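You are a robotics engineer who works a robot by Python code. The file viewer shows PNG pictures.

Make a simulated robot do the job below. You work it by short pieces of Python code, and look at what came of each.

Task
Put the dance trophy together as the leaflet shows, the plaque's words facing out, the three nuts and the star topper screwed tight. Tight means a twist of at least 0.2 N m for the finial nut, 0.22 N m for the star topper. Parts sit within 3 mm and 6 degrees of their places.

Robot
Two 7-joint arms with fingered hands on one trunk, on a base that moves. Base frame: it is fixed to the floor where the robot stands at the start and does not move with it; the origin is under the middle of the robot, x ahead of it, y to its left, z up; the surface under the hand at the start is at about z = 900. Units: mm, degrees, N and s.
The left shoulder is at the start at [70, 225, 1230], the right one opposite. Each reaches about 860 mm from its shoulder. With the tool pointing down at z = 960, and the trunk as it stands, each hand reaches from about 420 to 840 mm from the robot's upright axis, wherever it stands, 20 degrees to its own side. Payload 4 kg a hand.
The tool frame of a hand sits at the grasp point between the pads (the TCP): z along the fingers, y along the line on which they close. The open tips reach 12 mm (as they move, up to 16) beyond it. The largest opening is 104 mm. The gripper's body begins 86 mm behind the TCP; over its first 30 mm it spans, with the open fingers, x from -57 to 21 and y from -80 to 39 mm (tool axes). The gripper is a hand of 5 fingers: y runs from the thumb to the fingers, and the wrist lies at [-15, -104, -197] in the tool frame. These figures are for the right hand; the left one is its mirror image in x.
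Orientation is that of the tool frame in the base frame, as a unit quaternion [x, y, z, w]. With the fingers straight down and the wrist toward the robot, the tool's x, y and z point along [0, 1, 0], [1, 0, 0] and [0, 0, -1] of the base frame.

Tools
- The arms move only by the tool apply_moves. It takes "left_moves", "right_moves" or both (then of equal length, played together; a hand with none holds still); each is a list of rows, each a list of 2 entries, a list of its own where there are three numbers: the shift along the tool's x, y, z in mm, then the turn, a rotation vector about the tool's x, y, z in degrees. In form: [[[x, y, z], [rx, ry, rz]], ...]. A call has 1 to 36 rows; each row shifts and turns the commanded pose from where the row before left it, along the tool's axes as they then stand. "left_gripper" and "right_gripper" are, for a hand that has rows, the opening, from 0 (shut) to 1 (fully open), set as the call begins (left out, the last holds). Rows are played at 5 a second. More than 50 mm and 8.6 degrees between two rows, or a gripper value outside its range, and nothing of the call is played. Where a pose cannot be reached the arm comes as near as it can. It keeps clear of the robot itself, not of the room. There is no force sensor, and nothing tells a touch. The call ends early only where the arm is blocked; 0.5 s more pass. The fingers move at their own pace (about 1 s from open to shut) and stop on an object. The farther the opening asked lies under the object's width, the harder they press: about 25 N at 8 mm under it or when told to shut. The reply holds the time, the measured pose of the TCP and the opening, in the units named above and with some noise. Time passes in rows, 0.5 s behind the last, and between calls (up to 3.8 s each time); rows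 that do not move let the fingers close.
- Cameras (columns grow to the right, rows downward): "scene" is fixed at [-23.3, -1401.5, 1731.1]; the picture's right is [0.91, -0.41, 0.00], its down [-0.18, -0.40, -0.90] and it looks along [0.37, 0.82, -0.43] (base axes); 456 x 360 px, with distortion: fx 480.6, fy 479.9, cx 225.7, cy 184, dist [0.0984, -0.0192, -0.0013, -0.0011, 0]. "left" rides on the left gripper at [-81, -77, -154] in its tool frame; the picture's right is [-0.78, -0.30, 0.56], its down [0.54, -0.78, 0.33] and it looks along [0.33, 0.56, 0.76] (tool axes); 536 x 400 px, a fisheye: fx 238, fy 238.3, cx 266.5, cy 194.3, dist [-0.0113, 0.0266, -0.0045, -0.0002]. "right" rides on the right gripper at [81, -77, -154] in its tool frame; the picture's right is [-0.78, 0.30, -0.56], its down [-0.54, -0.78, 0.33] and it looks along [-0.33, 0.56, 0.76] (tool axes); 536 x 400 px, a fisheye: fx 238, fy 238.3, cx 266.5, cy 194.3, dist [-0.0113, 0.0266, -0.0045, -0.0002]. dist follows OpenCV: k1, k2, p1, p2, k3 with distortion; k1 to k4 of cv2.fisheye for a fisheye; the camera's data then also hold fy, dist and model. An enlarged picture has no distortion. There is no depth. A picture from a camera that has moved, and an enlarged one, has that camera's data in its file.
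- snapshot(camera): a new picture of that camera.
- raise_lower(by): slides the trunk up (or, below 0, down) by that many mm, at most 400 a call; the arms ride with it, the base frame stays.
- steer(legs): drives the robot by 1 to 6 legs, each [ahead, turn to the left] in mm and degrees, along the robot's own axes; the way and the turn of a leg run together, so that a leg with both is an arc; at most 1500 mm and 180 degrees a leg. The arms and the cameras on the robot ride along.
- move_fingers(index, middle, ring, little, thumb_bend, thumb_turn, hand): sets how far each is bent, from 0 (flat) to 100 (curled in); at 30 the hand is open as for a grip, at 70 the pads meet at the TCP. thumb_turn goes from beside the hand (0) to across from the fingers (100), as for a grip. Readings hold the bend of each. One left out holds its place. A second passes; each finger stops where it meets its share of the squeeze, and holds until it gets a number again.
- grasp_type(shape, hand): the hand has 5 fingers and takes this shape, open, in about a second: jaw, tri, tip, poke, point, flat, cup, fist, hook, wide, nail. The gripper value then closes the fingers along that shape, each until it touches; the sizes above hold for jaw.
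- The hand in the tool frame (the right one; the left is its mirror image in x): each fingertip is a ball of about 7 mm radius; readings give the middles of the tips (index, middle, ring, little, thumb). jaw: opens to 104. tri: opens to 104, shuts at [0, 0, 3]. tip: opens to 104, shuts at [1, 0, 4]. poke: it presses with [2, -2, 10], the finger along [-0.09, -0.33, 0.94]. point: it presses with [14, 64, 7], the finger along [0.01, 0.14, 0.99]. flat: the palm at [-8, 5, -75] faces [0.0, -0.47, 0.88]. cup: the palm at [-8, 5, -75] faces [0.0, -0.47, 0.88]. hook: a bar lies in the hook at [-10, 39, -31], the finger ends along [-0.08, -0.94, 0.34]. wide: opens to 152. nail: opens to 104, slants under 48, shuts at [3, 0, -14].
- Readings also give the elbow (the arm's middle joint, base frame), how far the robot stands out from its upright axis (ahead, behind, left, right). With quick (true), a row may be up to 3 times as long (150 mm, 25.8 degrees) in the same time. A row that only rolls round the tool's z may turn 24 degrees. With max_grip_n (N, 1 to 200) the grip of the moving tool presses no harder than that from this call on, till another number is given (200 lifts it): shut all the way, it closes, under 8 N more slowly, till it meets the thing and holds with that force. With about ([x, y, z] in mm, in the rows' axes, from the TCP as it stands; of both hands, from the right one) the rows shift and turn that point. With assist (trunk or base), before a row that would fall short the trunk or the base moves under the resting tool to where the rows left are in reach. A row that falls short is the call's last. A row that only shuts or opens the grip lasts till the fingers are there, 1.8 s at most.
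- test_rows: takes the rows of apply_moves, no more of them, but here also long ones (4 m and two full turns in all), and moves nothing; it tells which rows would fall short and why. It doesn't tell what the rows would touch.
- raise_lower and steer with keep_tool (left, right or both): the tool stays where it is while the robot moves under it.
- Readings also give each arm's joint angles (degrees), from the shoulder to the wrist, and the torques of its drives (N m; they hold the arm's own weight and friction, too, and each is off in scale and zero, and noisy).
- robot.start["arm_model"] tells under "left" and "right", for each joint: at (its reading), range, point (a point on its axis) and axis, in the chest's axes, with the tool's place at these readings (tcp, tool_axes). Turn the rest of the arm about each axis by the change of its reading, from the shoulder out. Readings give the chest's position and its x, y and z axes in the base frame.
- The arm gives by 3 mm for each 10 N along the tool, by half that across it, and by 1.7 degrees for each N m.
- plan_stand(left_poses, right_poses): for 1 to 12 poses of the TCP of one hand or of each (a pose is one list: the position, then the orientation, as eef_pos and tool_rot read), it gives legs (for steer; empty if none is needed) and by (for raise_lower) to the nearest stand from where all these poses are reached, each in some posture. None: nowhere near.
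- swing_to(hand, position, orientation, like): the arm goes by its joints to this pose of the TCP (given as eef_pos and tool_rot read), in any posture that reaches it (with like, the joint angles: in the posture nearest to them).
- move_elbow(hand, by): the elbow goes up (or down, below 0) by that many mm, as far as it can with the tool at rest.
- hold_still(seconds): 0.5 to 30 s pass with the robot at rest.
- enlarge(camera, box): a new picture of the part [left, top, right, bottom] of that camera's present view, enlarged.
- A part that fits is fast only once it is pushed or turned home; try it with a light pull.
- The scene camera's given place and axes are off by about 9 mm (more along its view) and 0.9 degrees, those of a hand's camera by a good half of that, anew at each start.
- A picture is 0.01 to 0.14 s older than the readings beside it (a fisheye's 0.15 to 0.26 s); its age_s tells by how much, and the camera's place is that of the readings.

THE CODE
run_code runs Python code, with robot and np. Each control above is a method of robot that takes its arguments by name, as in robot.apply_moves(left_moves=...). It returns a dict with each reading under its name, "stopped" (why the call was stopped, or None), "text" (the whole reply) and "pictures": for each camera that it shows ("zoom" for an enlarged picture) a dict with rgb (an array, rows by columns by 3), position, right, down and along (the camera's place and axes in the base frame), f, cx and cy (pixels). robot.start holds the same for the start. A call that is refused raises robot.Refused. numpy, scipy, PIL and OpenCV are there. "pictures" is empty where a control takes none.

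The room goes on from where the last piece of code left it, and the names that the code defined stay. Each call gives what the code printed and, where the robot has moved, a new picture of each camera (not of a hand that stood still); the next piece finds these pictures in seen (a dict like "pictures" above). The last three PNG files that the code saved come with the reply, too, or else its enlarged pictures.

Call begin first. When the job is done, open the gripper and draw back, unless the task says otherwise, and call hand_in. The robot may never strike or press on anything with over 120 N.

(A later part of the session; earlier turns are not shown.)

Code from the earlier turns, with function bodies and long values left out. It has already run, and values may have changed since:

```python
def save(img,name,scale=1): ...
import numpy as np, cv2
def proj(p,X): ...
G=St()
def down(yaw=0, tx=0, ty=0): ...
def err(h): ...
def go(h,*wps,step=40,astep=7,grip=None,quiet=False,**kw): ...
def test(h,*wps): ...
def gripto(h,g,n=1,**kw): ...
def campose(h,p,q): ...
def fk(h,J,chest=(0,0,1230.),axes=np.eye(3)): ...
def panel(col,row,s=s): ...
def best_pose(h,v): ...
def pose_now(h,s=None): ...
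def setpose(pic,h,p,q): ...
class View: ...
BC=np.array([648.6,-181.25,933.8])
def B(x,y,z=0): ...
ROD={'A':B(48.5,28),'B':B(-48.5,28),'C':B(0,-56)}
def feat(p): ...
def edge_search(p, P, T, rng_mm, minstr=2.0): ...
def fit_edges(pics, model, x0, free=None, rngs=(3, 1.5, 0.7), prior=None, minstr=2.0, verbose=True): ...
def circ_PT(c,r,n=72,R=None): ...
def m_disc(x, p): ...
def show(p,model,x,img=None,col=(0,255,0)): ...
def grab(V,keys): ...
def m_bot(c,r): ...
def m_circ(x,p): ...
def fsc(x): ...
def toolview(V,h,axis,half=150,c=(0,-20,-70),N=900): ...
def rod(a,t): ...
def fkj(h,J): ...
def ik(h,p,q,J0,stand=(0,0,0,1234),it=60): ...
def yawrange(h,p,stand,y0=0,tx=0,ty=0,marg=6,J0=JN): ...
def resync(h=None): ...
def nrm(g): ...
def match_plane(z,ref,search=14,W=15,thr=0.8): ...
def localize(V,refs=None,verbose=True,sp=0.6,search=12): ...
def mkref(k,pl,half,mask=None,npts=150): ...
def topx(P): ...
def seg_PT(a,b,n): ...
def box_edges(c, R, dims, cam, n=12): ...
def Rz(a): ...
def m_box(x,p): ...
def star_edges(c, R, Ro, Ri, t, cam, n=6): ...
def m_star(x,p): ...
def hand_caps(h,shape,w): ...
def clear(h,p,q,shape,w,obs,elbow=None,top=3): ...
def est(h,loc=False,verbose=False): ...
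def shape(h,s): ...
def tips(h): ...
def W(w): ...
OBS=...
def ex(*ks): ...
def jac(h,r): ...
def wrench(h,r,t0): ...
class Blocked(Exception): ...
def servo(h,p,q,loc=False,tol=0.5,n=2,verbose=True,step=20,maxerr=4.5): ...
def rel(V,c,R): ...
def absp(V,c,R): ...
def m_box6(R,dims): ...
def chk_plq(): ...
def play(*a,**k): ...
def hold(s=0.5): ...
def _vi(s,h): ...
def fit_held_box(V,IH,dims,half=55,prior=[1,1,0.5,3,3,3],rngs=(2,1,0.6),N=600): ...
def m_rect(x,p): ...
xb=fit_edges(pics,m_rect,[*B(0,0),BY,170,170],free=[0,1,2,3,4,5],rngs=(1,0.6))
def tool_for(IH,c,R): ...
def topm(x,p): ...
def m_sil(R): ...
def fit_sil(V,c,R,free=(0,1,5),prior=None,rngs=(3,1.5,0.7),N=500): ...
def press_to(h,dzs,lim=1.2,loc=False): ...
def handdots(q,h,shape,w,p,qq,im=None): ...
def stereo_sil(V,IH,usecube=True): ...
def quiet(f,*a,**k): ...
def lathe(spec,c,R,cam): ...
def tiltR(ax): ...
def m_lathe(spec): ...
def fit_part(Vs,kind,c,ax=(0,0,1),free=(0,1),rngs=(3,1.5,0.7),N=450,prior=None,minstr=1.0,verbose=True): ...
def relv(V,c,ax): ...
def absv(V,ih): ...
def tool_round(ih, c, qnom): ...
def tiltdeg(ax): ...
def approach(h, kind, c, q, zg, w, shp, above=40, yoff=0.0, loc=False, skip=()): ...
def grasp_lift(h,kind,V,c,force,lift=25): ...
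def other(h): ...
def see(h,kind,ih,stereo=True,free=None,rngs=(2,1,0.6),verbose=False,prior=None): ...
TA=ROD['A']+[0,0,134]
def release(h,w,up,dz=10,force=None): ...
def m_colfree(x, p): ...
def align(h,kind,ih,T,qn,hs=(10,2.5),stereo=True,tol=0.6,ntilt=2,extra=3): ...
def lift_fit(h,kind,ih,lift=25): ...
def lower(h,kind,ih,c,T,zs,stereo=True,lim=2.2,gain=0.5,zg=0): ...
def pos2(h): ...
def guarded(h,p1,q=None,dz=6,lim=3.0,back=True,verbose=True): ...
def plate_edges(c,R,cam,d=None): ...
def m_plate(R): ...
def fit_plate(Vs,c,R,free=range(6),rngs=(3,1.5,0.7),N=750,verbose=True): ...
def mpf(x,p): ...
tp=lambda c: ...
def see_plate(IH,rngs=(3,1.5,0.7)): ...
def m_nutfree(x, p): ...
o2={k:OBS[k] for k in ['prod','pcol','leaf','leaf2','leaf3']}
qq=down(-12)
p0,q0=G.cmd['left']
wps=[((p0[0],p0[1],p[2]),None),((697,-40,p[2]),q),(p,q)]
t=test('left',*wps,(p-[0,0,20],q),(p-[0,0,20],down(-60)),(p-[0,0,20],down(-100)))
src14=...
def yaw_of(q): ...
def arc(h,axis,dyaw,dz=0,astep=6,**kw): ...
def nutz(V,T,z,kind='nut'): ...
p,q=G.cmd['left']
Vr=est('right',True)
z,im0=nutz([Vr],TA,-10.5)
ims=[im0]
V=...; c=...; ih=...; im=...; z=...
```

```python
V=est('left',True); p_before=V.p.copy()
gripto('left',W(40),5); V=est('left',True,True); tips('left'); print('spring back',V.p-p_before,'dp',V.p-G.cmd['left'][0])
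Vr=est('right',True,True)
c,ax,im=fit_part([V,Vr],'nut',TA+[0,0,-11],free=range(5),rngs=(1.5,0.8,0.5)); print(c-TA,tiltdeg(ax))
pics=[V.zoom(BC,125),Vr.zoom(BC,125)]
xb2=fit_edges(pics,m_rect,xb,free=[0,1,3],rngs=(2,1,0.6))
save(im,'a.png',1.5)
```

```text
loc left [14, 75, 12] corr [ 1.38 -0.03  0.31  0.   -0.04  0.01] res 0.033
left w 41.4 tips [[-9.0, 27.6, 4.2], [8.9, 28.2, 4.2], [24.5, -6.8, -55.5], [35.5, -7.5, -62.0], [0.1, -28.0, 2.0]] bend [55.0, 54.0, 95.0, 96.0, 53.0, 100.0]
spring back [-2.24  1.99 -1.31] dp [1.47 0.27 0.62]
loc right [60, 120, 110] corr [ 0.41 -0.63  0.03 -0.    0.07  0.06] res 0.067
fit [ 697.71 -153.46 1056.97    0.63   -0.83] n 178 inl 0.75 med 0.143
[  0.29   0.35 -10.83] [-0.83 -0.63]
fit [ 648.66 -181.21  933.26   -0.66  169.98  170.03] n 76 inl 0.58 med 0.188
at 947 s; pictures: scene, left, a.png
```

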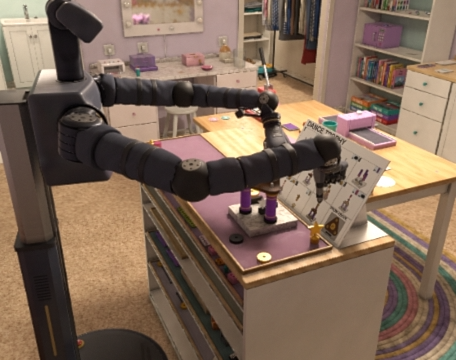

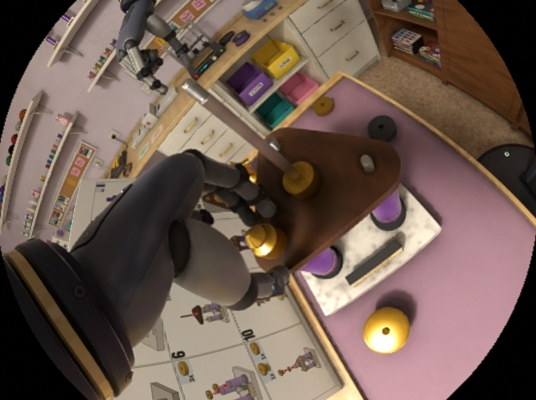

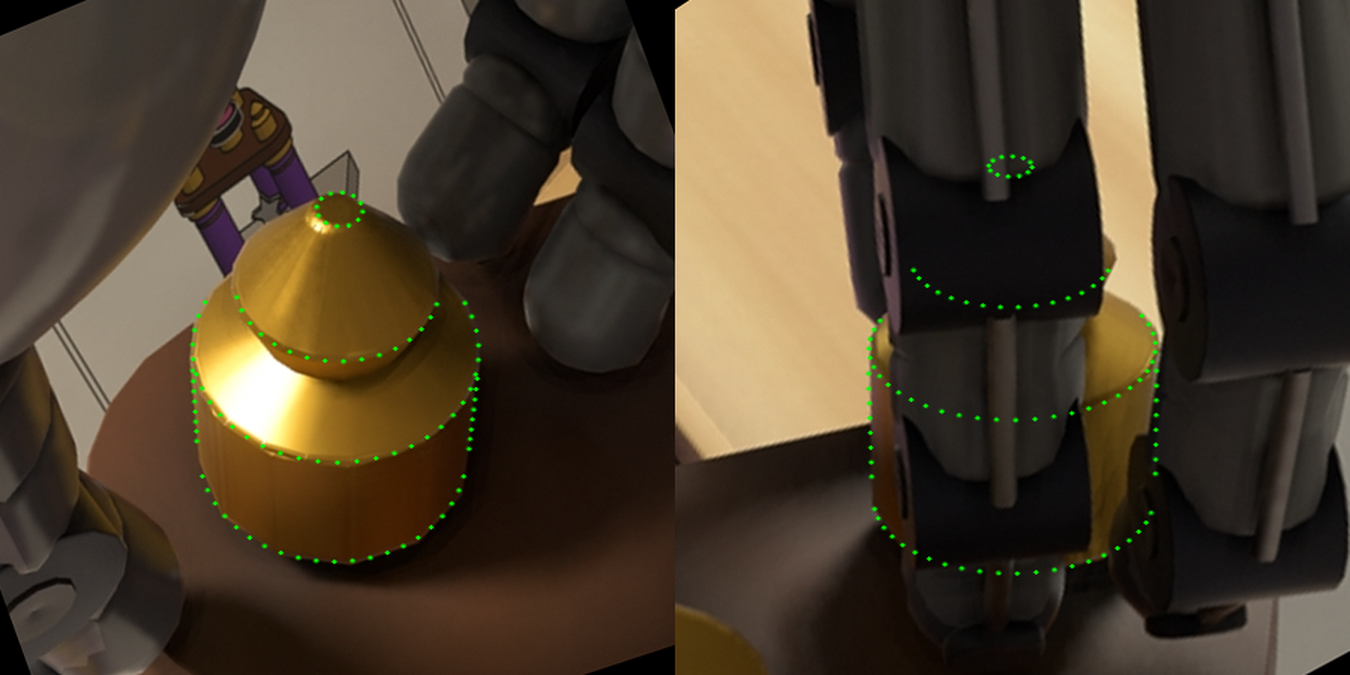

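```python
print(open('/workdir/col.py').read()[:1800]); print(OBS)
VL=est('left',True,True); VR=est('right',True,True)
a=VL.look(TA+[0,0,5],45)['rgb']; b=VR.look(TA+[0,0,5],45)['rgb']
save(np.hstack([a,b]),'a.png')
print(VL.p-TA,yaw_of(VL.q),tiltdeg(-VL.q.apply([0,0,1])))
tips('left')
```

```text
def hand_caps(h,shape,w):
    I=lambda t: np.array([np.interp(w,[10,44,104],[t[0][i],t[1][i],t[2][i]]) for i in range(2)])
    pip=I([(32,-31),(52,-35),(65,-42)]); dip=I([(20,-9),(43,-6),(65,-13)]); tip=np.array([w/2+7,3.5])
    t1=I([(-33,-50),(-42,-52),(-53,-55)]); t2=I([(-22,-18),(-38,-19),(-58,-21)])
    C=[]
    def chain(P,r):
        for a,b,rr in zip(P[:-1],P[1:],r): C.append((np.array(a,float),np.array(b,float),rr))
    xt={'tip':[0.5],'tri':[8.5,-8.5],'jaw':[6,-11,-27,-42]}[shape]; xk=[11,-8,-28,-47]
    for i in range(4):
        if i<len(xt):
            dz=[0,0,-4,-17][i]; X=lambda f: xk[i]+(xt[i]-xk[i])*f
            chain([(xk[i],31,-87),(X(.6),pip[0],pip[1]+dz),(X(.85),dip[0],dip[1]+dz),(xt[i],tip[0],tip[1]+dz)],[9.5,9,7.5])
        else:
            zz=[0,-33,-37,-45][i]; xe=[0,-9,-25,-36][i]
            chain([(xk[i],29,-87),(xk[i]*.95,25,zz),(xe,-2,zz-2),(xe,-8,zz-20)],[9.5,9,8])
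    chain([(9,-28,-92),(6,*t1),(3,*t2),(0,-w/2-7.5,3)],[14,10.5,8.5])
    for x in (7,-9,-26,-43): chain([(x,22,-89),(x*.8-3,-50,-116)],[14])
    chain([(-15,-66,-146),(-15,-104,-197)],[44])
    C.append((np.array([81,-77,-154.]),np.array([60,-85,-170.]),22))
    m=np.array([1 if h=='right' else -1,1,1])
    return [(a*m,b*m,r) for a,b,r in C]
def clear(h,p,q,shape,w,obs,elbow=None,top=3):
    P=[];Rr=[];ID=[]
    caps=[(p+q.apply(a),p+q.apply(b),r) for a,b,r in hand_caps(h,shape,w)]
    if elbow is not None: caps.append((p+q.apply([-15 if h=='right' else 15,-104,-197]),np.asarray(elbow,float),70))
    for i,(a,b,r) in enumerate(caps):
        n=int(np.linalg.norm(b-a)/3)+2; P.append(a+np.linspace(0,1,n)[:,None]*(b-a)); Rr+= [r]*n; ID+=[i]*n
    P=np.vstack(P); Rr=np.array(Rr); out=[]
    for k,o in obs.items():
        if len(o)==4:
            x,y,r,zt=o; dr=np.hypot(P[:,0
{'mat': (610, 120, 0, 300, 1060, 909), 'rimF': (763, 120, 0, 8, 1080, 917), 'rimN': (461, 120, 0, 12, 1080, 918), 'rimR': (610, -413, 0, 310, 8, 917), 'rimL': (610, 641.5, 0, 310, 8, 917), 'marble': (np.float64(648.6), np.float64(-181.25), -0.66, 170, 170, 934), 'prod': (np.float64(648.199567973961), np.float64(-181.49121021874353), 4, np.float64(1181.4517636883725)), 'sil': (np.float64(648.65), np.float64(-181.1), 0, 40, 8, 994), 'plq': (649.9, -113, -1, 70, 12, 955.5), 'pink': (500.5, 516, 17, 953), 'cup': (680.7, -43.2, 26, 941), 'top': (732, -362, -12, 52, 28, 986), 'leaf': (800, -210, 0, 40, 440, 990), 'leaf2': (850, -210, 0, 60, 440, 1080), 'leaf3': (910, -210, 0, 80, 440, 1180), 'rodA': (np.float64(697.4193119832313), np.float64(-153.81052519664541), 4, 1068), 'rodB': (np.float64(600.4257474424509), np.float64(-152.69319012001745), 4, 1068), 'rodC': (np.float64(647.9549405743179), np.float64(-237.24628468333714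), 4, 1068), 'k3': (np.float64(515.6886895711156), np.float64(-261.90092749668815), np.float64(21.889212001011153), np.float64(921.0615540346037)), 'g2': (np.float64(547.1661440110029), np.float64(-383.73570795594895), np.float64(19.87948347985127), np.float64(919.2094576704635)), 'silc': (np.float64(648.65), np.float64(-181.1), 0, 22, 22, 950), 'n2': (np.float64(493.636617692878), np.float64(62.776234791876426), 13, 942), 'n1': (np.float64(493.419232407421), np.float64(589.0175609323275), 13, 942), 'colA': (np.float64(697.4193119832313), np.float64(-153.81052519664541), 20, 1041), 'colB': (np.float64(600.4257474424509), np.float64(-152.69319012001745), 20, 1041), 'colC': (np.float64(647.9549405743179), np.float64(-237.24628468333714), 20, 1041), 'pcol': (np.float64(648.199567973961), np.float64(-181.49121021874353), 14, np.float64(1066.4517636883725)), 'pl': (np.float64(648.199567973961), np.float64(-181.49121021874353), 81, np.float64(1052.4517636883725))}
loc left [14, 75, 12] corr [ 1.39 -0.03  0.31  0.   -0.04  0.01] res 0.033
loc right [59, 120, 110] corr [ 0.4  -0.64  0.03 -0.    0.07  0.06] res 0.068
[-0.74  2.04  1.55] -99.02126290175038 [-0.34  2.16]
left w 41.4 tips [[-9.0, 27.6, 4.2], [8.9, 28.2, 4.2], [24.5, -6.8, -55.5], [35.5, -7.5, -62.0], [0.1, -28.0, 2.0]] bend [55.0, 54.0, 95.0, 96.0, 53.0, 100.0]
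at 947 s; pictures: a.png
```

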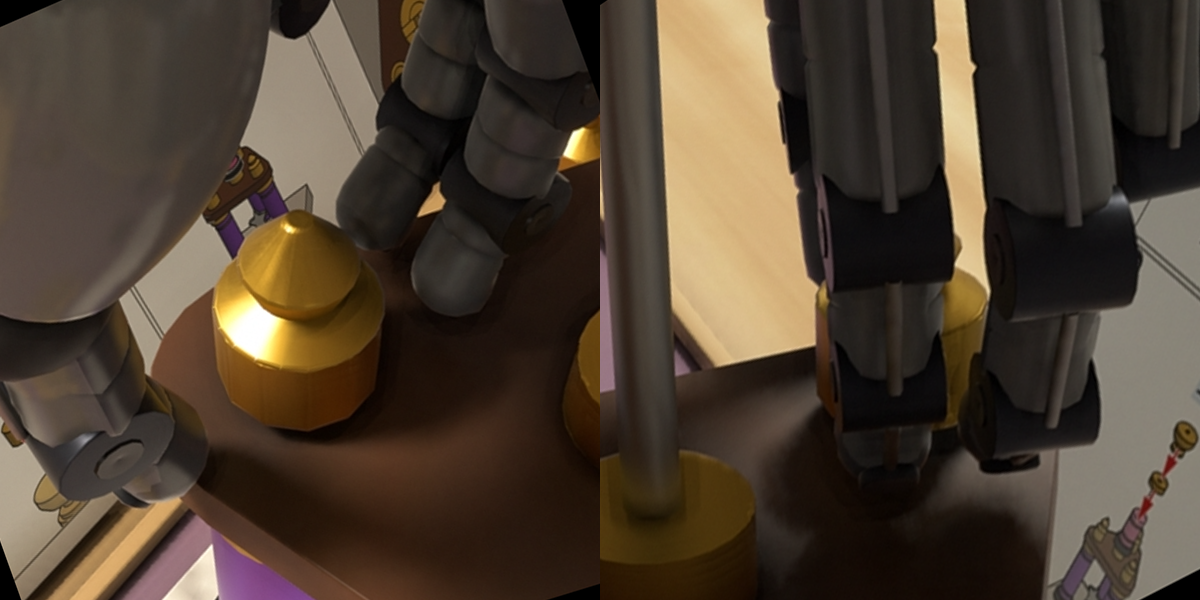

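```python
src='''
def nutpose(T,zn,yaw,zg=9.5,yoff=-1.5):
    q=down(yaw); return np.asarray(T,float)+[0,0,zn+zg]-q.apply([0,yoff,3.5]),q
def back_to(h,T,zn,y0,zg=9.5,yoff=-1.5,loc=True):
    # open hand: swing back about the rod and centre
    yc=yaw_of(G.cmd[h][1]); wps=[]; n=int(max(1,np.ceil(abs(y0-yc)/8)))
    for i in range(1,n+1): wps.append(nutpose(T,zn,yc+(y0-yc)*i/n,zg,yoff))
    go(h,*wps,astep=8.5,quiet=True)
    return servo(h,*nutpose(T,zn,y0,zg,yoff),loc=loc,n=2,tol=0.6,verbose=False)
'''
open('/workdir/screw.py','a').write(src); exec(src)
zn=-10.85
V=servo('left',*nutpose(TA,zn,-99),loc=True,n=2,tol=0.6)
V=back_to('left',TA,zn,-5)
print(V.p-nutpose(TA,zn,-5)[0])
VR=est('right',True)
z,im=nutz([V,VR],TA,zn); print(z); save(im,'a.png',1.3); tips('left')
```

```text
servo 0 [ 0.5  -3.52  0.6 ] [2.16 0.34 0.01]
  servo 1 [-0.23 -1.58  0.32] [-0.11  0.24 -0.01]
  servo 2 [ 0.2   1.28 -0.43] [-0.09  0.24  0.01]
[-0.11 -0.42 -0.  ]
-10.77241317521748
left w 41.4 tips [[-9.0, 27.6, 4.2], [8.9, 28.2, 4.2], [24.5, -6.8, -55.5], [35.5, -7.5, -62.0], [0.1, -28.0, 2.0]] bend [55.0, 54.0, 95.0, 96.0, 53.0, 100.0]
at 954 s; pictures: scene, left, a.png
```

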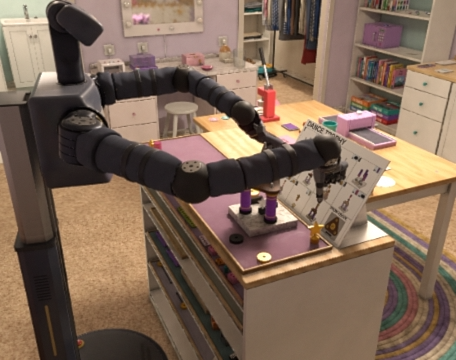

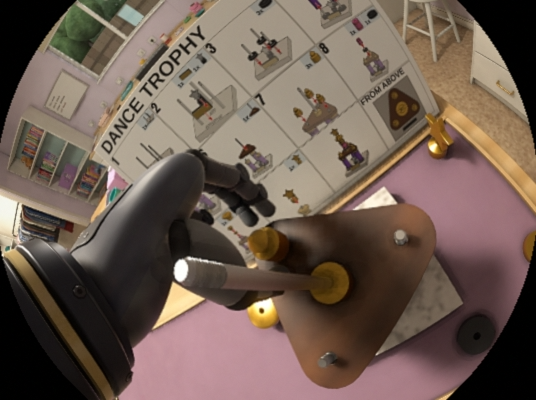

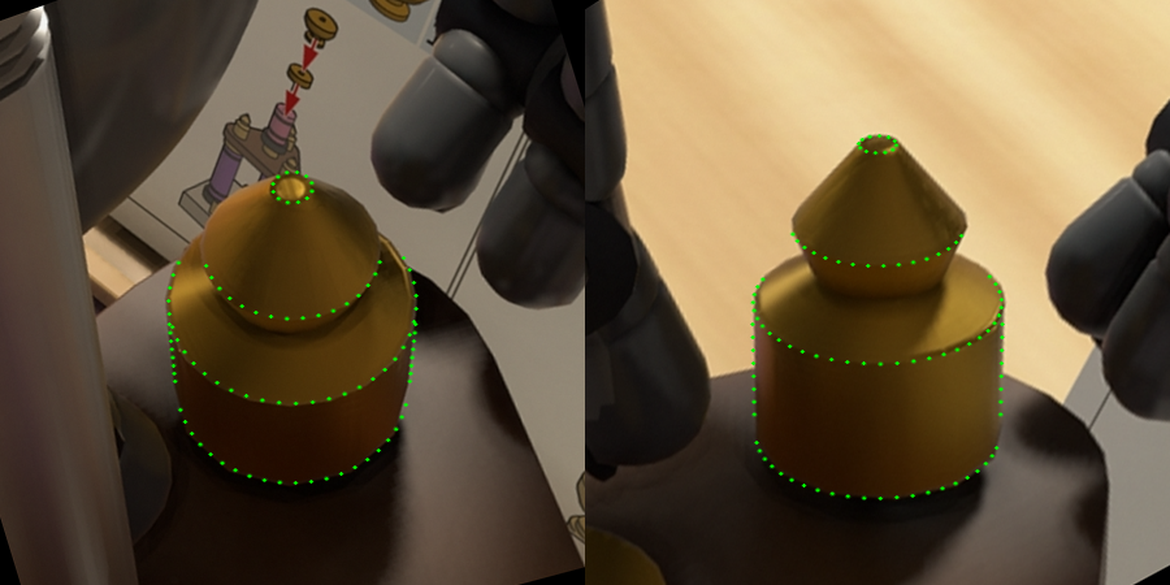

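```python
src='''
def stroke(h,T,zn,y0,y1,force=12,pitch=1.5,wopen=39,zg=9.5,stereo=True,kind='nut',yoff=-1.5,measure=True):
    # hand is open and centred at yaw y0
    gripto(h,0,4,max_grip_n=force); w0=G.S[h+'_gripper_width']; t0=np.array(G.S[h+'_joint torques']); e0=err(h)
    arc(h,T[:2],y1-y0,dz=pitch*(y1-y0)/360); e=err(h); w1=G.S[h+'_gripper_width']; tp=np.array(G.S[h+'_fingertips'])
    gripto(h,W(wopen),3)
    V=back_to(h,T,zn+pitch*(y1-y0)/360,y0,zg,yoff)
    z,im=nutz([V]+([est(other(h),True)] if stereo else []),T,zn,kind)
    print('stroke w',w0,w1,'err0',e0[0],'err',e[0],e[1],'z',round(z,2),'dz',round(z-zn,2),'t',G.S['time_s'])
    return z,im,V
'''
open('/workdir/screw.py','a').write(src); exec(src)
zn=-10.8; ims=[]
for i in range(2):
    zn,im,V=stroke('left',TA,zn,-5,-100); ims.append(im)
save(np.vstack(ims),'a.png')
```

```text
stroke w 15.8 15.7 err0 [-0.2   0.37 -0.35] err [-0.85 -0.06 -0.95] [-0.54  0.18 -0.12] z -11.15 dz -0.35 t 965.3
stroke w 16.3 13.7 err0 [ 0.5   0.26 -0.61] err [ 0.63 -1.05 -0.82] [-0.33  0.4   0.1 ] z -11.47 dz -0.33 t 977.3
at 977 s; pictures: scene, a.png
```

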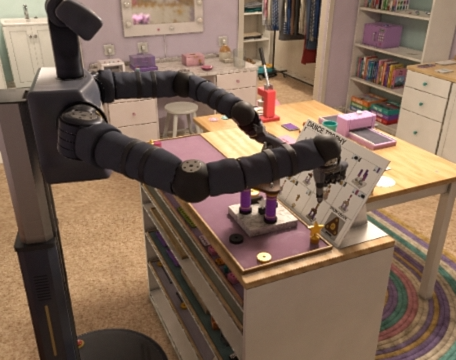

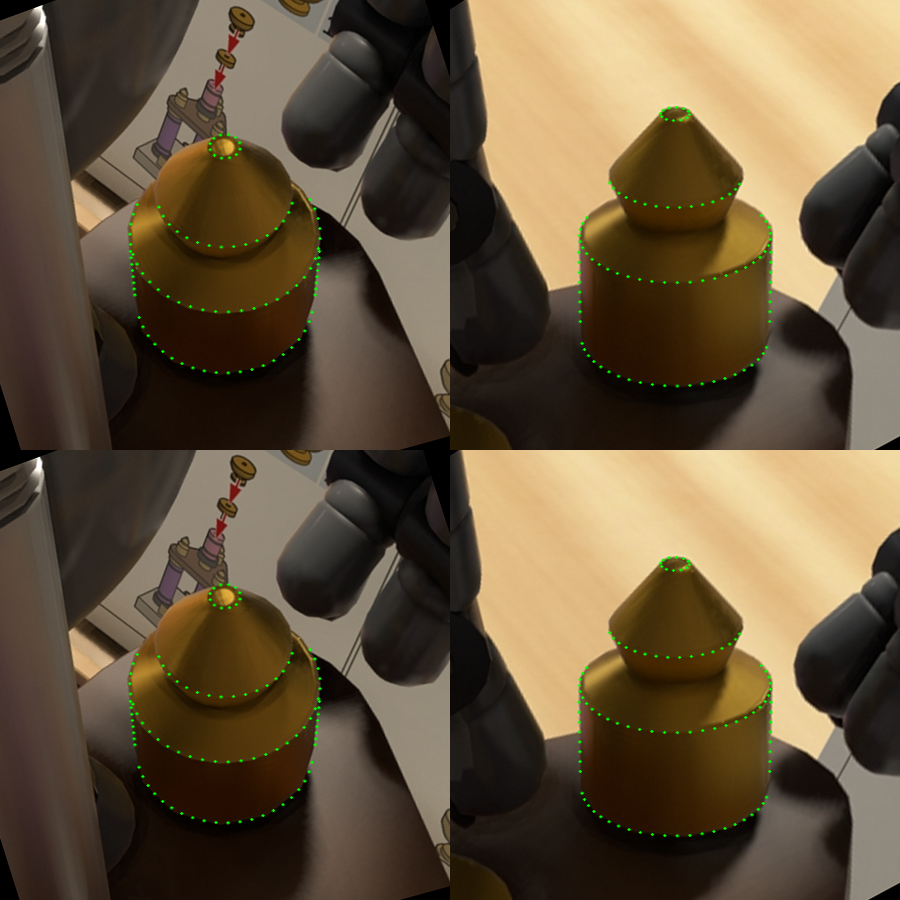

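```python
import time; t=time.time()
for i in range(10):
    z,im,V=stroke('left',TA,zn,-5,-100,pitch=1.25); d=z-zn; zn=z
    if d>-0.12 or zn<-14.7: break
save(im,'a.png',1.3); print(time.time()-t)
```

```text
stroke w 18.5 17.2 err0 [ 0.72 -1.28 -0.26] err [-0.71 -1.05 -0.43] [-0.08  0.   -0.25] z -11.77 dz -0.29 t 990.4
stroke w 16.6 14.9 err0 [-0.59  2.03 -0.37] err [ 0.67 -0.81  0.66] [-0.73  0.21 -0.01] z -12.13 dz -0.37 t 1002.2
stroke w 14.1 13.5 err0 [0.66 0.81 0.59] err [-0.31  0.22  0.62] [-0.22  0.01  0.1 ] z -12.41 dz -0.28 t 1014.8
stroke w 15.8 13.1 err0 [0.18 0.77 0.48] err [-1.56 -0.92  0.5 ] [-0.57 -0.17 -0.21] z -12.74 dz -0.33 t 1026.7
stroke w 16.5 13.4 err0 [-0.55  1.35 -0.06] err [-1.25  0.48 -0.53] [-0.26  0.22 -0.04] z -13.07 dz -0.33 t 1039.6
stroke w 14.8 14.7 err0 [ 0.63 -0.1   1.08] err [-2.21  0.43 -0.49] [ 0.09  0.2  -0.02] z -13.45 dz -0.38 t 1051.2
stroke w 17.8 17.7 err0 [ 0.58  0.64 -0.28] err [-0.96  0.95 -1.05] [-0.33  0.08  0.02] z -13.66 dz -0.21 t 1063.9
stroke w 19.0 18.0 err0 [ 1.31  2.46 -1.11] err [ 0.09 -0.86  1.12] [-0.14  0.09  0.33] z -14.05 dz -0.39 t 1075.9
stroke w 16.7 16.1 err0 [-0.24  1.34 -0.52] err [0.46 1.25 0.71] [-0.    0.34 -0.07] z -14.38 dz -0.33 t 1089.1
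stroke w 15.4 15.2 err0 [ 0.94  1.28 -0.41] err [-1.16  0.06  1.02] [-0.4   0.34 -0.12] z -14.67 dz -0.29 t 1101.6
547.1624753475189
at 1102 s; pictures: scene, a.png
```

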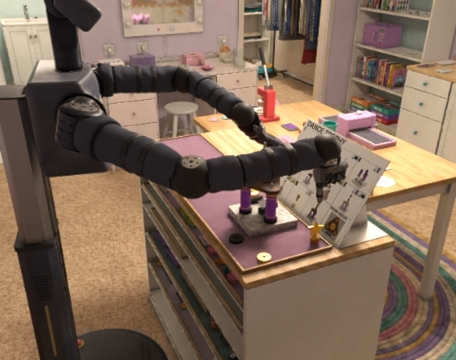

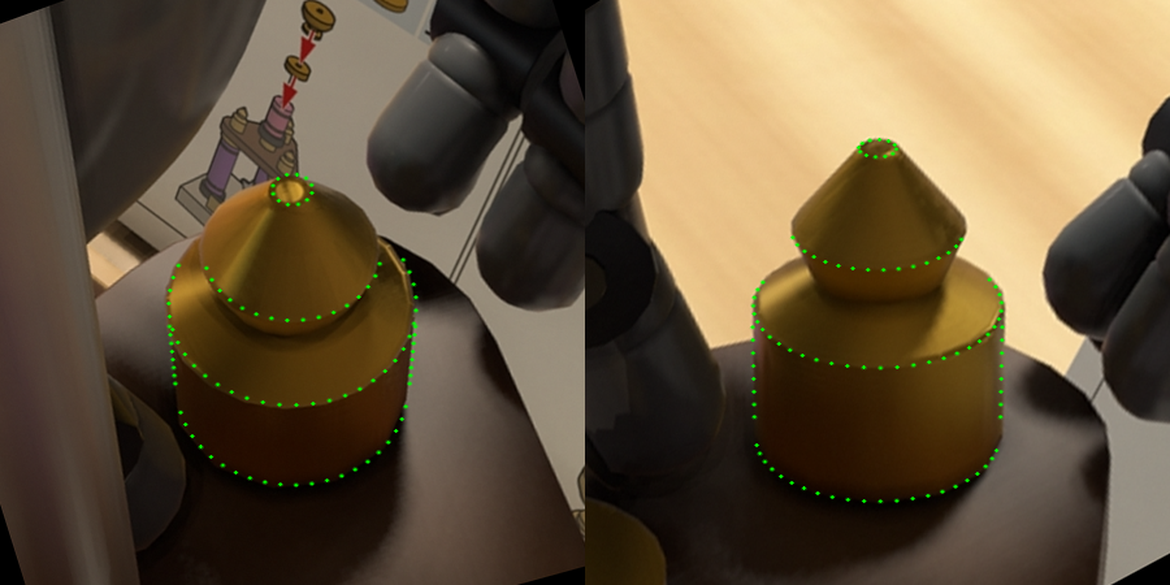

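```python
def avgS(h,n=3):
    T=[];Y=[]
    for i in range(n):
        hold(0.5); T.append(G.S[h+'_joint torques']); Y.append(err(h)[1][2])
    return np.mean(T,0),np.std(T,0),np.mean(Y)
h='left'
zn,im,V=stroke('left',TA,zn,-5,-100,pitch=1.25,zg=10)
a=V.look(TA+[0,0,zn+17],22,700)['rgb']; b=est('right',True).look(TA+[0,0,zn+17],22,700)['rgb']
save(np.hstack([a,b]),'a.png')
print(avgS(h,4))
import inspect
print([k for k in G.S.keys()])
```

```text
stroke w 15.4 15.4 err0 [ 0.11 -0.07  0.11] err [ 0.44 -0.69 -0.16] [-0.23  0.57 -0.05] z -15.06 dz -0.38 t 1114.5
(array([13.28,  0.  ,  4.75, -0.07, -0.86,  0.06,  0.1 ]), array([0.1 , 0.15, 0.22, 0.17, 0.03, 0.03, 0.04]), np.float64(-0.04271133174621217))
['stopped', 'text', 'time_s', 'left_eef_pos', 'left_tool_rot', 'left_gripper_width', 'left_shape', 'left_bend', 'left_fingertips', 'left_joint angles', 'left_joint torques', 'left_elbow', 'right_eef_pos', 'right_tool_rot', 'right_gripper_width', 'right_shape', 'right_bend', 'right_fingertips', 'right_joint angles', 'right_joint torques', 'right_elbow', 'trunk travel left (down, up)', 'robot x, y, heading', 'stands out', 'chest position', 'chest axes', 'pictures']
at 1117 s; pictures: scene, a.png
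```

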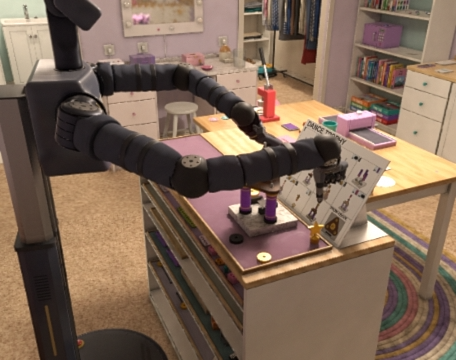

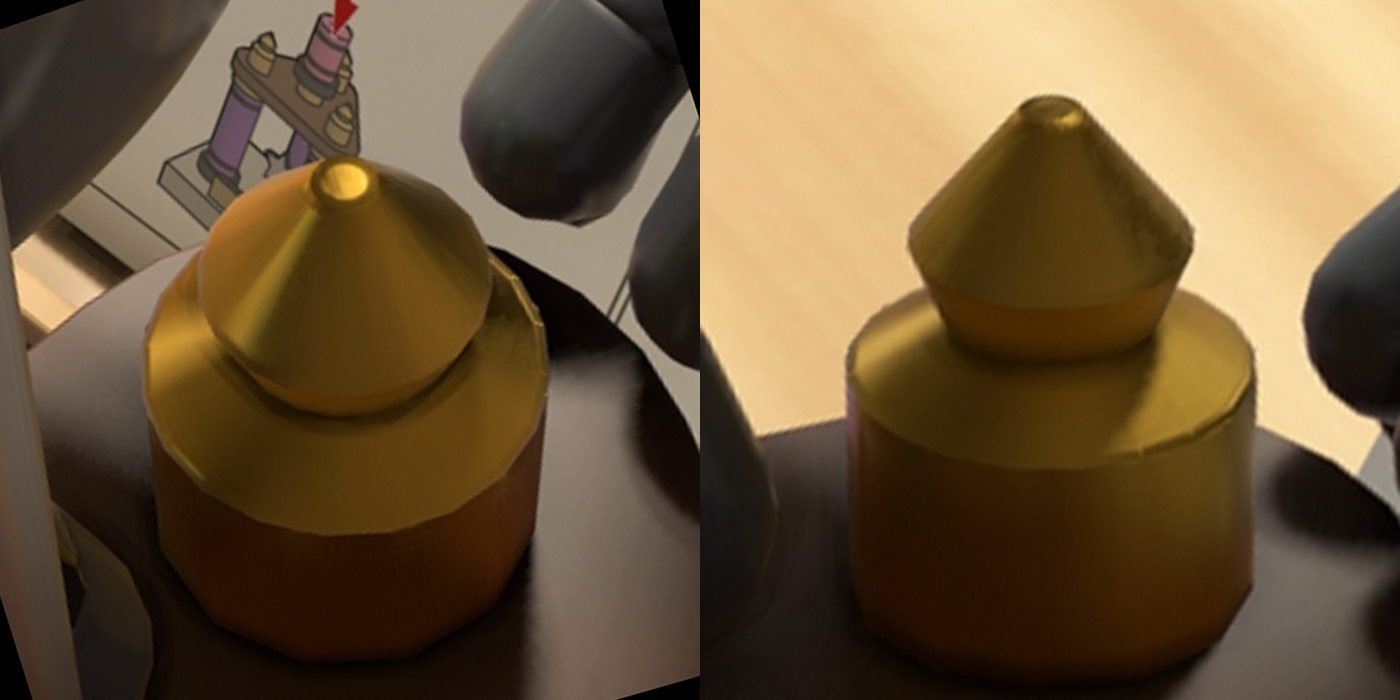

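```python
src='''
def m_poly(x,p,n=12,zs=(0.0,15.8)):
    c=x[:3]; a=np.radians(x[3]+np.arange(n+1)*360/n); Vx=np.stack([np.cos(a),np.sin(a),0*a],1)*x[4]; d=p['position']-c; d[2]=0; d/=np.linalg.norm(d)
    Ps=[];Ts=[];Ms=[]
    for z in zs:
        for i in range(n):
            t=Vx[i+1]-Vx[i]; s=np.linspace(0.1,0.9,7)[:,None]; Ps.append(c+[0,0,z]+Vx[i]+s*t); Ts.append(np.tile(t/np.linalg.norm(t),(7,1)))
            m=(Vx[i]+Vx[i+1]); Ms.append(np.full(7,m@d/np.linalg.norm(m)>(0.25 if z==0 else -0.1)))
    return np.vstack(Ps),np.vstack(Ts),np.concatenate(Ms)
def nutphase(Vs,c,N=500,R=13.0):
    qs=[V.look(c+[0,0,12],22,N) for V in Vs]; out=[]
    for q in qs:
        p=q['src']; best=[]
        x=np.array([*c,0,R],float)
        # round fit first, then the 12-fold ripple of the residual
        for ph in np.arange(0,30,3.):
            x[3]=ph; P,T,M=m_poly(x,p); e,n,sc,ok,b=edge_search(p,P,T,0.8,1.0); ok=ok&M
            r=(((proj(p,P)-e)*n).sum(1)/sc); A=[]
            for k in range(3):
                xx=x.copy(); xx[k]+=0.1; A.append(((proj(p,m_poly(xx,p)[0])-proj(p,P))*n).sum(1)/sc*10)
            half=len(P)//2; zsel=(np.arange(len(P))<half)
            xx=x.copy(); xx[4]+=0.1; dR=((proj(p,m_poly(xx,p)[0])-proj(p,P))*n).sum(1)/sc*10
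            A=np.stack(A+[dR*zsel,dR*~zsel],1)[ok]; r=r[ok]; w=np.ones(len(r))
            for it in range(6):
                s=np.linalg.lstsq(np.vstack([A*w[:,None],0.05*np.eye(5)]),np.concatenate([r*w,np.zeros(5)]),rcond=None)[0]; rr=r-A@s; w=1/np.sqrt(1+(rr/0.08)**2)
            best.append(np.mean(np.log1p((rr/0.08)**2)))
        best=np.array(best); an=np.radians(np.arange(0,30,3.)*12); zc=-(best*np.exp(1j*an)).mean()
        ph=np.degrees(np.angle(zc))/12%30; out.append((round(float(ph),1),round(float(abs(zc)),2))); x[3]=ph; q['im']=show(q,m_poly,x)
    return out,np.hstack([q['im'] for q in qs])
'''
open('/workdir/screw.py','a').write(src); exec(src)
VL=est('left',True); VR=est('right',True)
o,im=nutphase([VL,VR],TA+[0,0,zn]); print(o); save(im,'a.png',1.4)
```

```text
[(29.6, 0.15), (28.1, 0.1)]
at 1117 s; pictures: a.png
```

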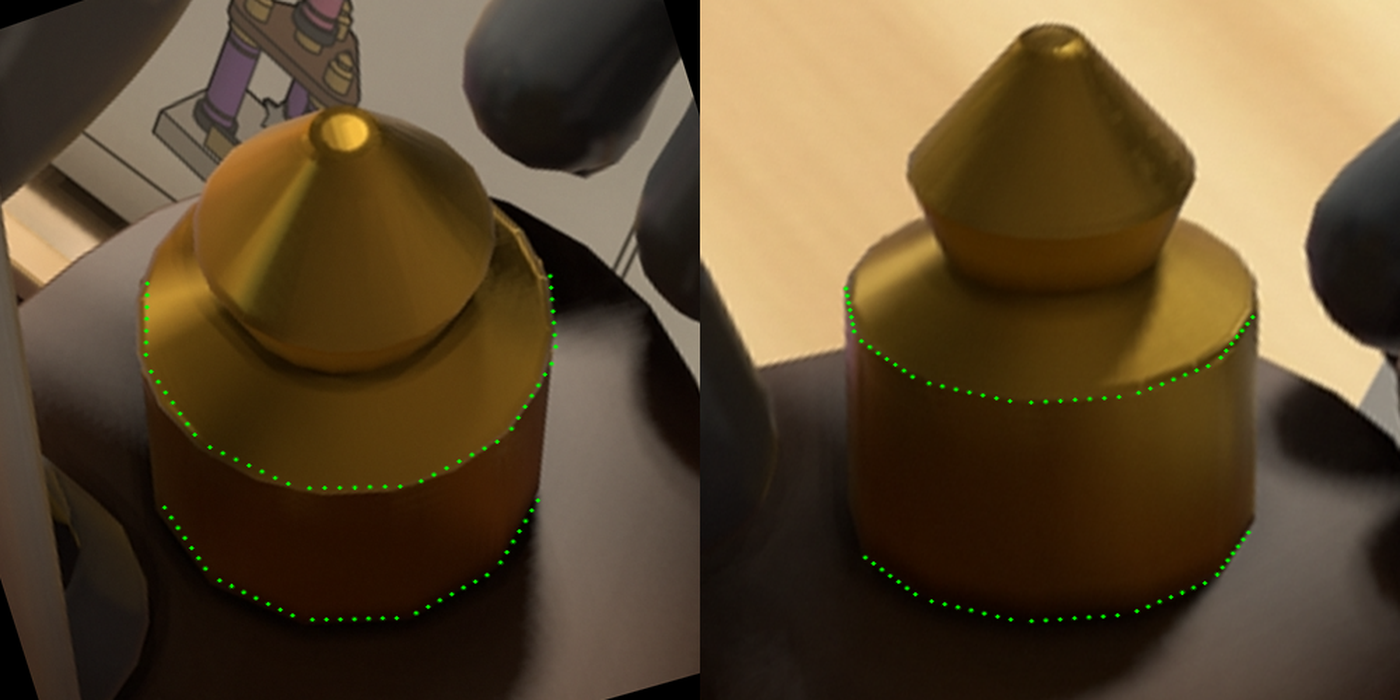

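```python
def steps(h,T,zn,n,d=-10,both=True,t0=None):
    L=[]
    for i in range(n+1):
        if i: arc(h,T[:2],d)
        tq,sd,ye=avgS(h,2); V=est(h,True); Vs=[V]+([est(other(h),True)] if both else [])
        o,im=nutphase(Vs,T+[0,0,zn]); ya=yaw_of(G.cmd[h][1])
        print(round(ya,1),'lag',round(yaw_of(V.q)-ya,2),'ph',o,'tq',tq[3:],'w',G.S[h+'_gripper_width'],'tips x',[t[0] for t in np.array(G.S[h+'_fingertips'])[[0,1,4]].tolist()])
    save(im,'a.png',1.2)
gripto('left',0,4,max_grip_n=12)
steps('left',TA,zn,7)
```

```text
-4.9 lag 0.06 ph [(0.0, 0.14), (2.8, 0.14)] tq [ 1.18 -0.25  0.24  0.07] w 16.2 tips x [-9.1, 8.5, -0.4]
-14.9 lag -0.17 ph [(23.2, 0.05), (27.5, 0.04)] tq [ 1.11 -0.21  0.44  0.16] w 16.4 tips x [-9.2, 8.5, -0.4]
-24.9 lag -0.15 ph [(11.0, 0.1), (12.2, 0.07)] tq [ 0.74 -0.2   0.06 -0.03] w 15.6 tips x [-9.7, 8.1, 0.1]
-34.9 lag -0.07 ph [(1.8, 0.09), (3.1, 0.05)] tq [ 0.96 -0.1   0.2   0.01] w 15.5 tips x [-10.1, 8.1, 0.1]
-44.9 lag 0.05 ph [(24.7, 0.11), (23.0, 0.05)] tq [1.55 0.15 0.27 0.01] w 15.5 tips x [-10.1, 8.1, 0.1]
-54.9 lag -0.12 ph [(15.7, 0.14), (15.0, 0.09)] tq [1.07 0.02 0.28 0.01] w 15.5 tips x [-10.1, 8.1, -0.8]
-64.9 lag 0.13 ph [(8.3, 0.1), (7.0, 0.14)] tq [1.06 0.2  0.46 0.03] w 15.2 tips x [-9.0, 8.1, -0.4]
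-74.9 lag 0.02 ph [(1.1, 0.07), (26.3, 0.04)] tq [2.21 0.65 0.14 0.03] w 15.3 tips x [-9.5, 8.1, -0.2]
at 1132 s; pictures: scene, left, a.png
```

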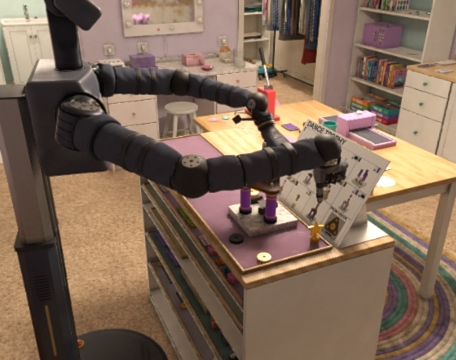

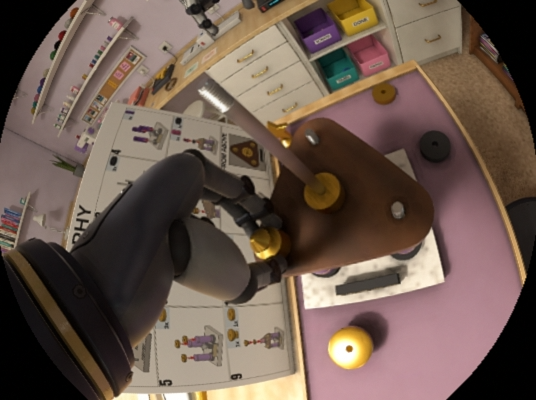

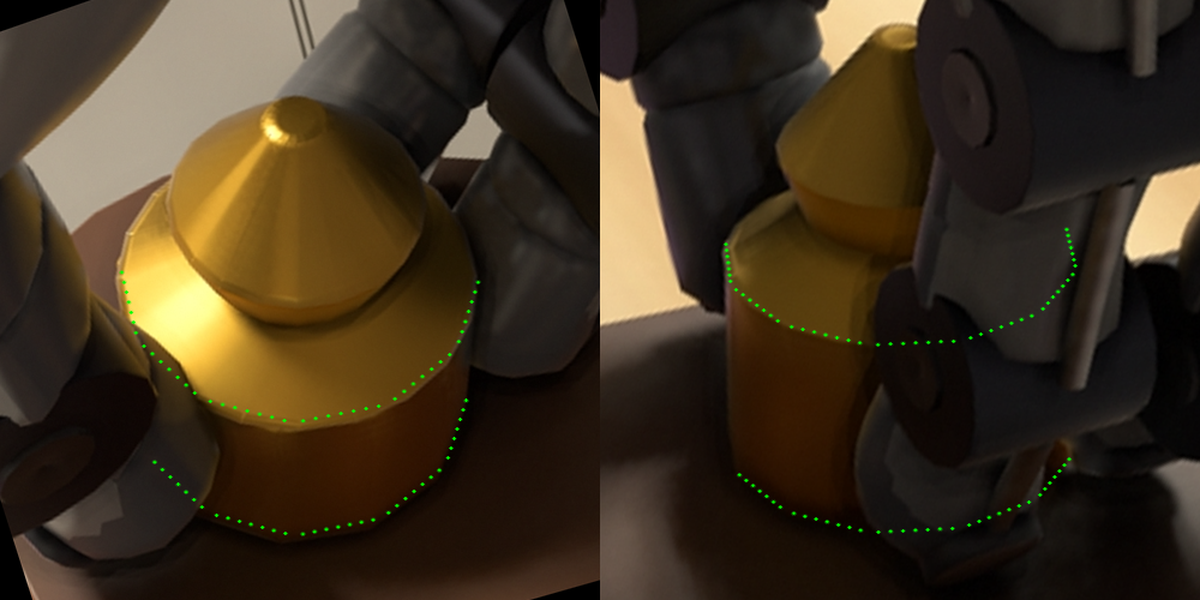

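```python
steps('left',TA,zn,2)
gripto('left',W(39),3); V=back_to('left',TA,-15.3,-5,zg=10); VR=est('right',True)
zn,im=nutz([V,VR],TA,-15.3); print(zn,nutphase([V,VR],TA+[0,0,zn])[0], avgS('left',3))
save(im,'b.png',1.3)
```

```text
-74.9 lag 0.04 ph [(26.7, 0.12), (26.2, 0.07)] tq [1.75 0.42 0.23 0.06] w 15.0 tips x [-9.5, 8.1, 1.4]
-84.9 lag -0.13 ph [(17.4, 0.16), (21.5, 0.03)] tq [2.36 0.73 0.08 0.02] w 15.6 tips x [-8.7, 9.1, 1.4]
-94.9 lag 0.25 ph [(14.1, 0.1), (16.2, 0.1)] tq [2.67 0.73 0.01 0.03] w 15.2 tips x [-8.4, 8.4, -1.7]
-15.320601988727049 [(17.6, 0.21), (17.3, 0.08)] (array([13.33,  0.51,  4.67, -0.31, -0.87,  0.03,  0.06]), array([0.1 , 0.31, 0.13, 0.32, 0.02, 0.01, 0.03]), np.float64(-0.07048745415345109))
at 1145 s; pictures: scene, left, a.png, b.png
```

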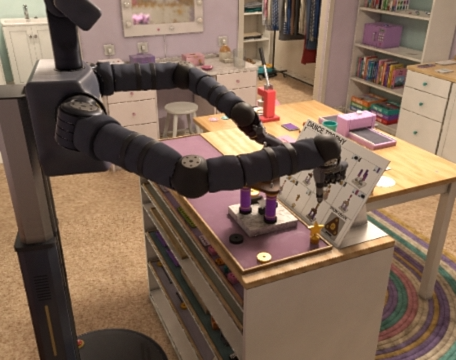

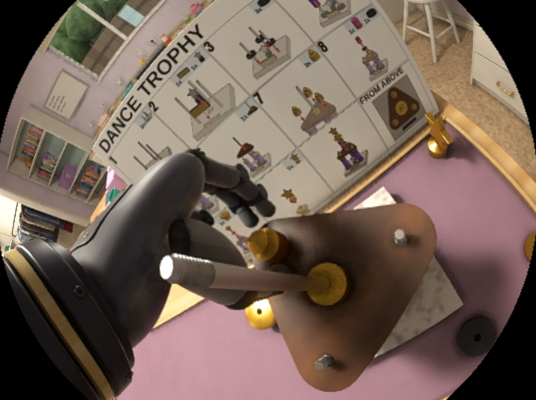

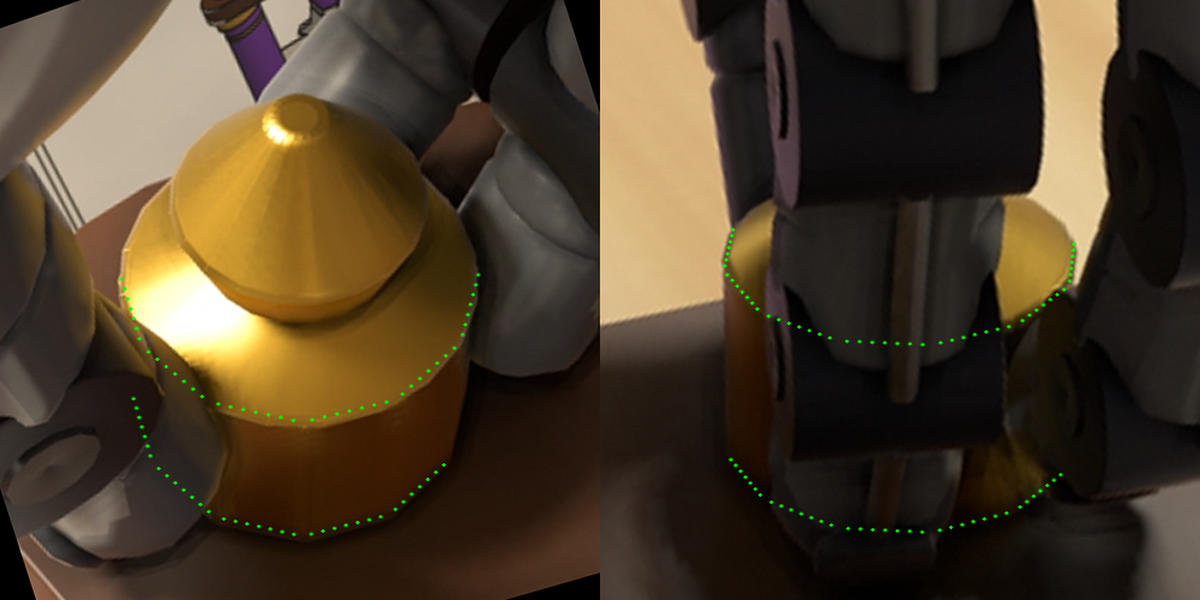

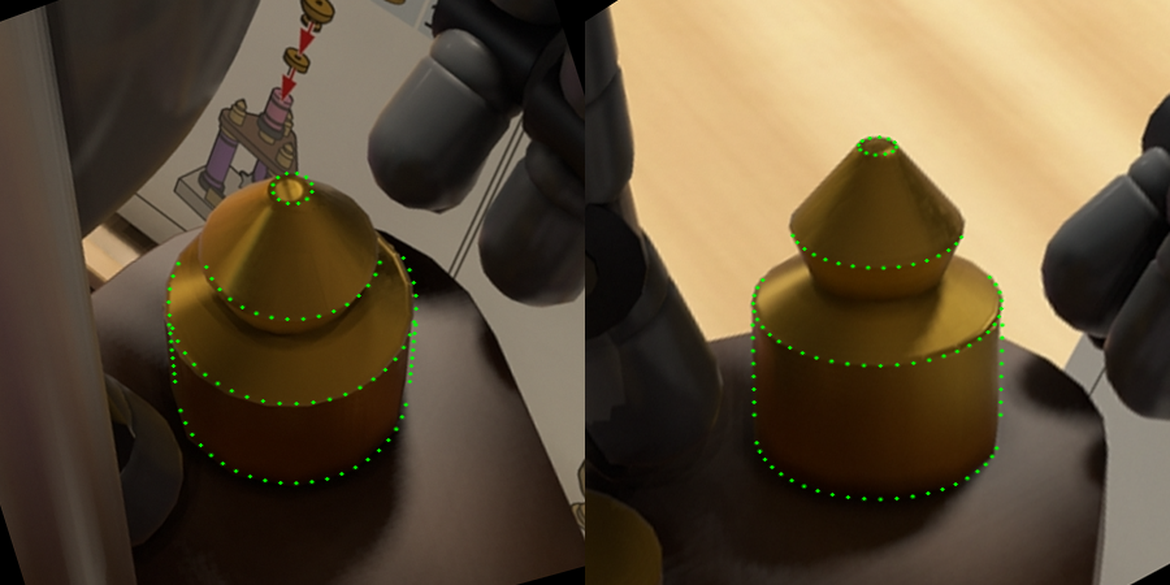

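```python
VR0=est('right',True); zb0=VR0.zoom(G.refs[0]['pl'][0],G.refs[0]['half'])
print(avgS('left',3))
gripto('left',0,5,max_grip_n=200)
steps('left',TA,zn,8,d=-5)
VR1=est('right',True,True); print(VR1.p-VR0.p,(VR1.q*VR0.q.inv()).as_rotvec(degrees=True))
```

```text
(array([13.16,  0.56,  4.71, -0.41, -0.86,  0.04,  0.1 ]), array([0.26, 0.13, 0.38, 0.27, 0.03, 0.04, 0.01]), np.float64(-0.07048745415345109))
-5.1 lag -0.13 ph [(14.6, 0.08), (11.9, 0.12)] tq [-1.91 -1.44 -0.3  -0.02] w 14.3 tips x [-7.9, 9.6, 1.2]
-10.1 lag 0.15 ph [(17.4, 0.08), (10.8, 0.1)] tq [-1.78 -1.43 -0.21 -0.04] w 14.3 tips x [-8.4, 10.9, 0.4]
-15.1 lag 0.21 ph [(10.3, 0.07), (12.4, 0.16)] tq [-1.35 -1.36 -0.15 -0.09] w 14.2 tips x [-8.4, 9.8, 0.0]
-20.1 lag 0.33 ph [(4.3, 0.09), (6.4, 0.08)] tq [-1.29 -1.29 -0.09 -0.1 ] w 13.7 tips x [-8.4, 9.8, 0.0]
-25.1 lag 0.54 ph [(26.3, 0.09), (5.2, 0.07)] tq [-2.12 -1.54 -0.14 -0.25] w 13.7 tips x [-8.4, 9.8, 1.6]
-30.1 lag 0.47 ph [(23.9, 0.12), (1.7, 0.09)] tq [-2.32 -1.69 -0.04 -0.25] w 13.6 tips x [-8.4, 9.8, 1.6]
-35.1 lag 0.81 ph [(19.3, 0.07), (2.3, 0.03)] tq [-1.73 -1.41  0.07 -0.22] w 13.6 tips x [-8.4, 9.8, 1.6]
-40.1 lag 0.62 ph [(12.8, 0.11), (8.6, 0.03)] tq [-1.22 -1.12  0.23 -0.24] w 13.6 tips x [-8.4, 9.8, 1.6]
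-45.1 lag 0.64 ph [(8.5, 0.08), (10.0, 0.08)] tq [-1.36 -1.15  0.14 -0.29] w 13.6 tips x [-8.9, 9.8, 1.6]
loc right [60, 118, 110] corr [ 0.16 -0.43 -0.44  0.05 -0.08  0.08] res 0.035
[-0.67 -0.45  0.22] [ 0.01 -0.04 -0.  ]
at 1163 s; pictures: scene, left, a.png
```

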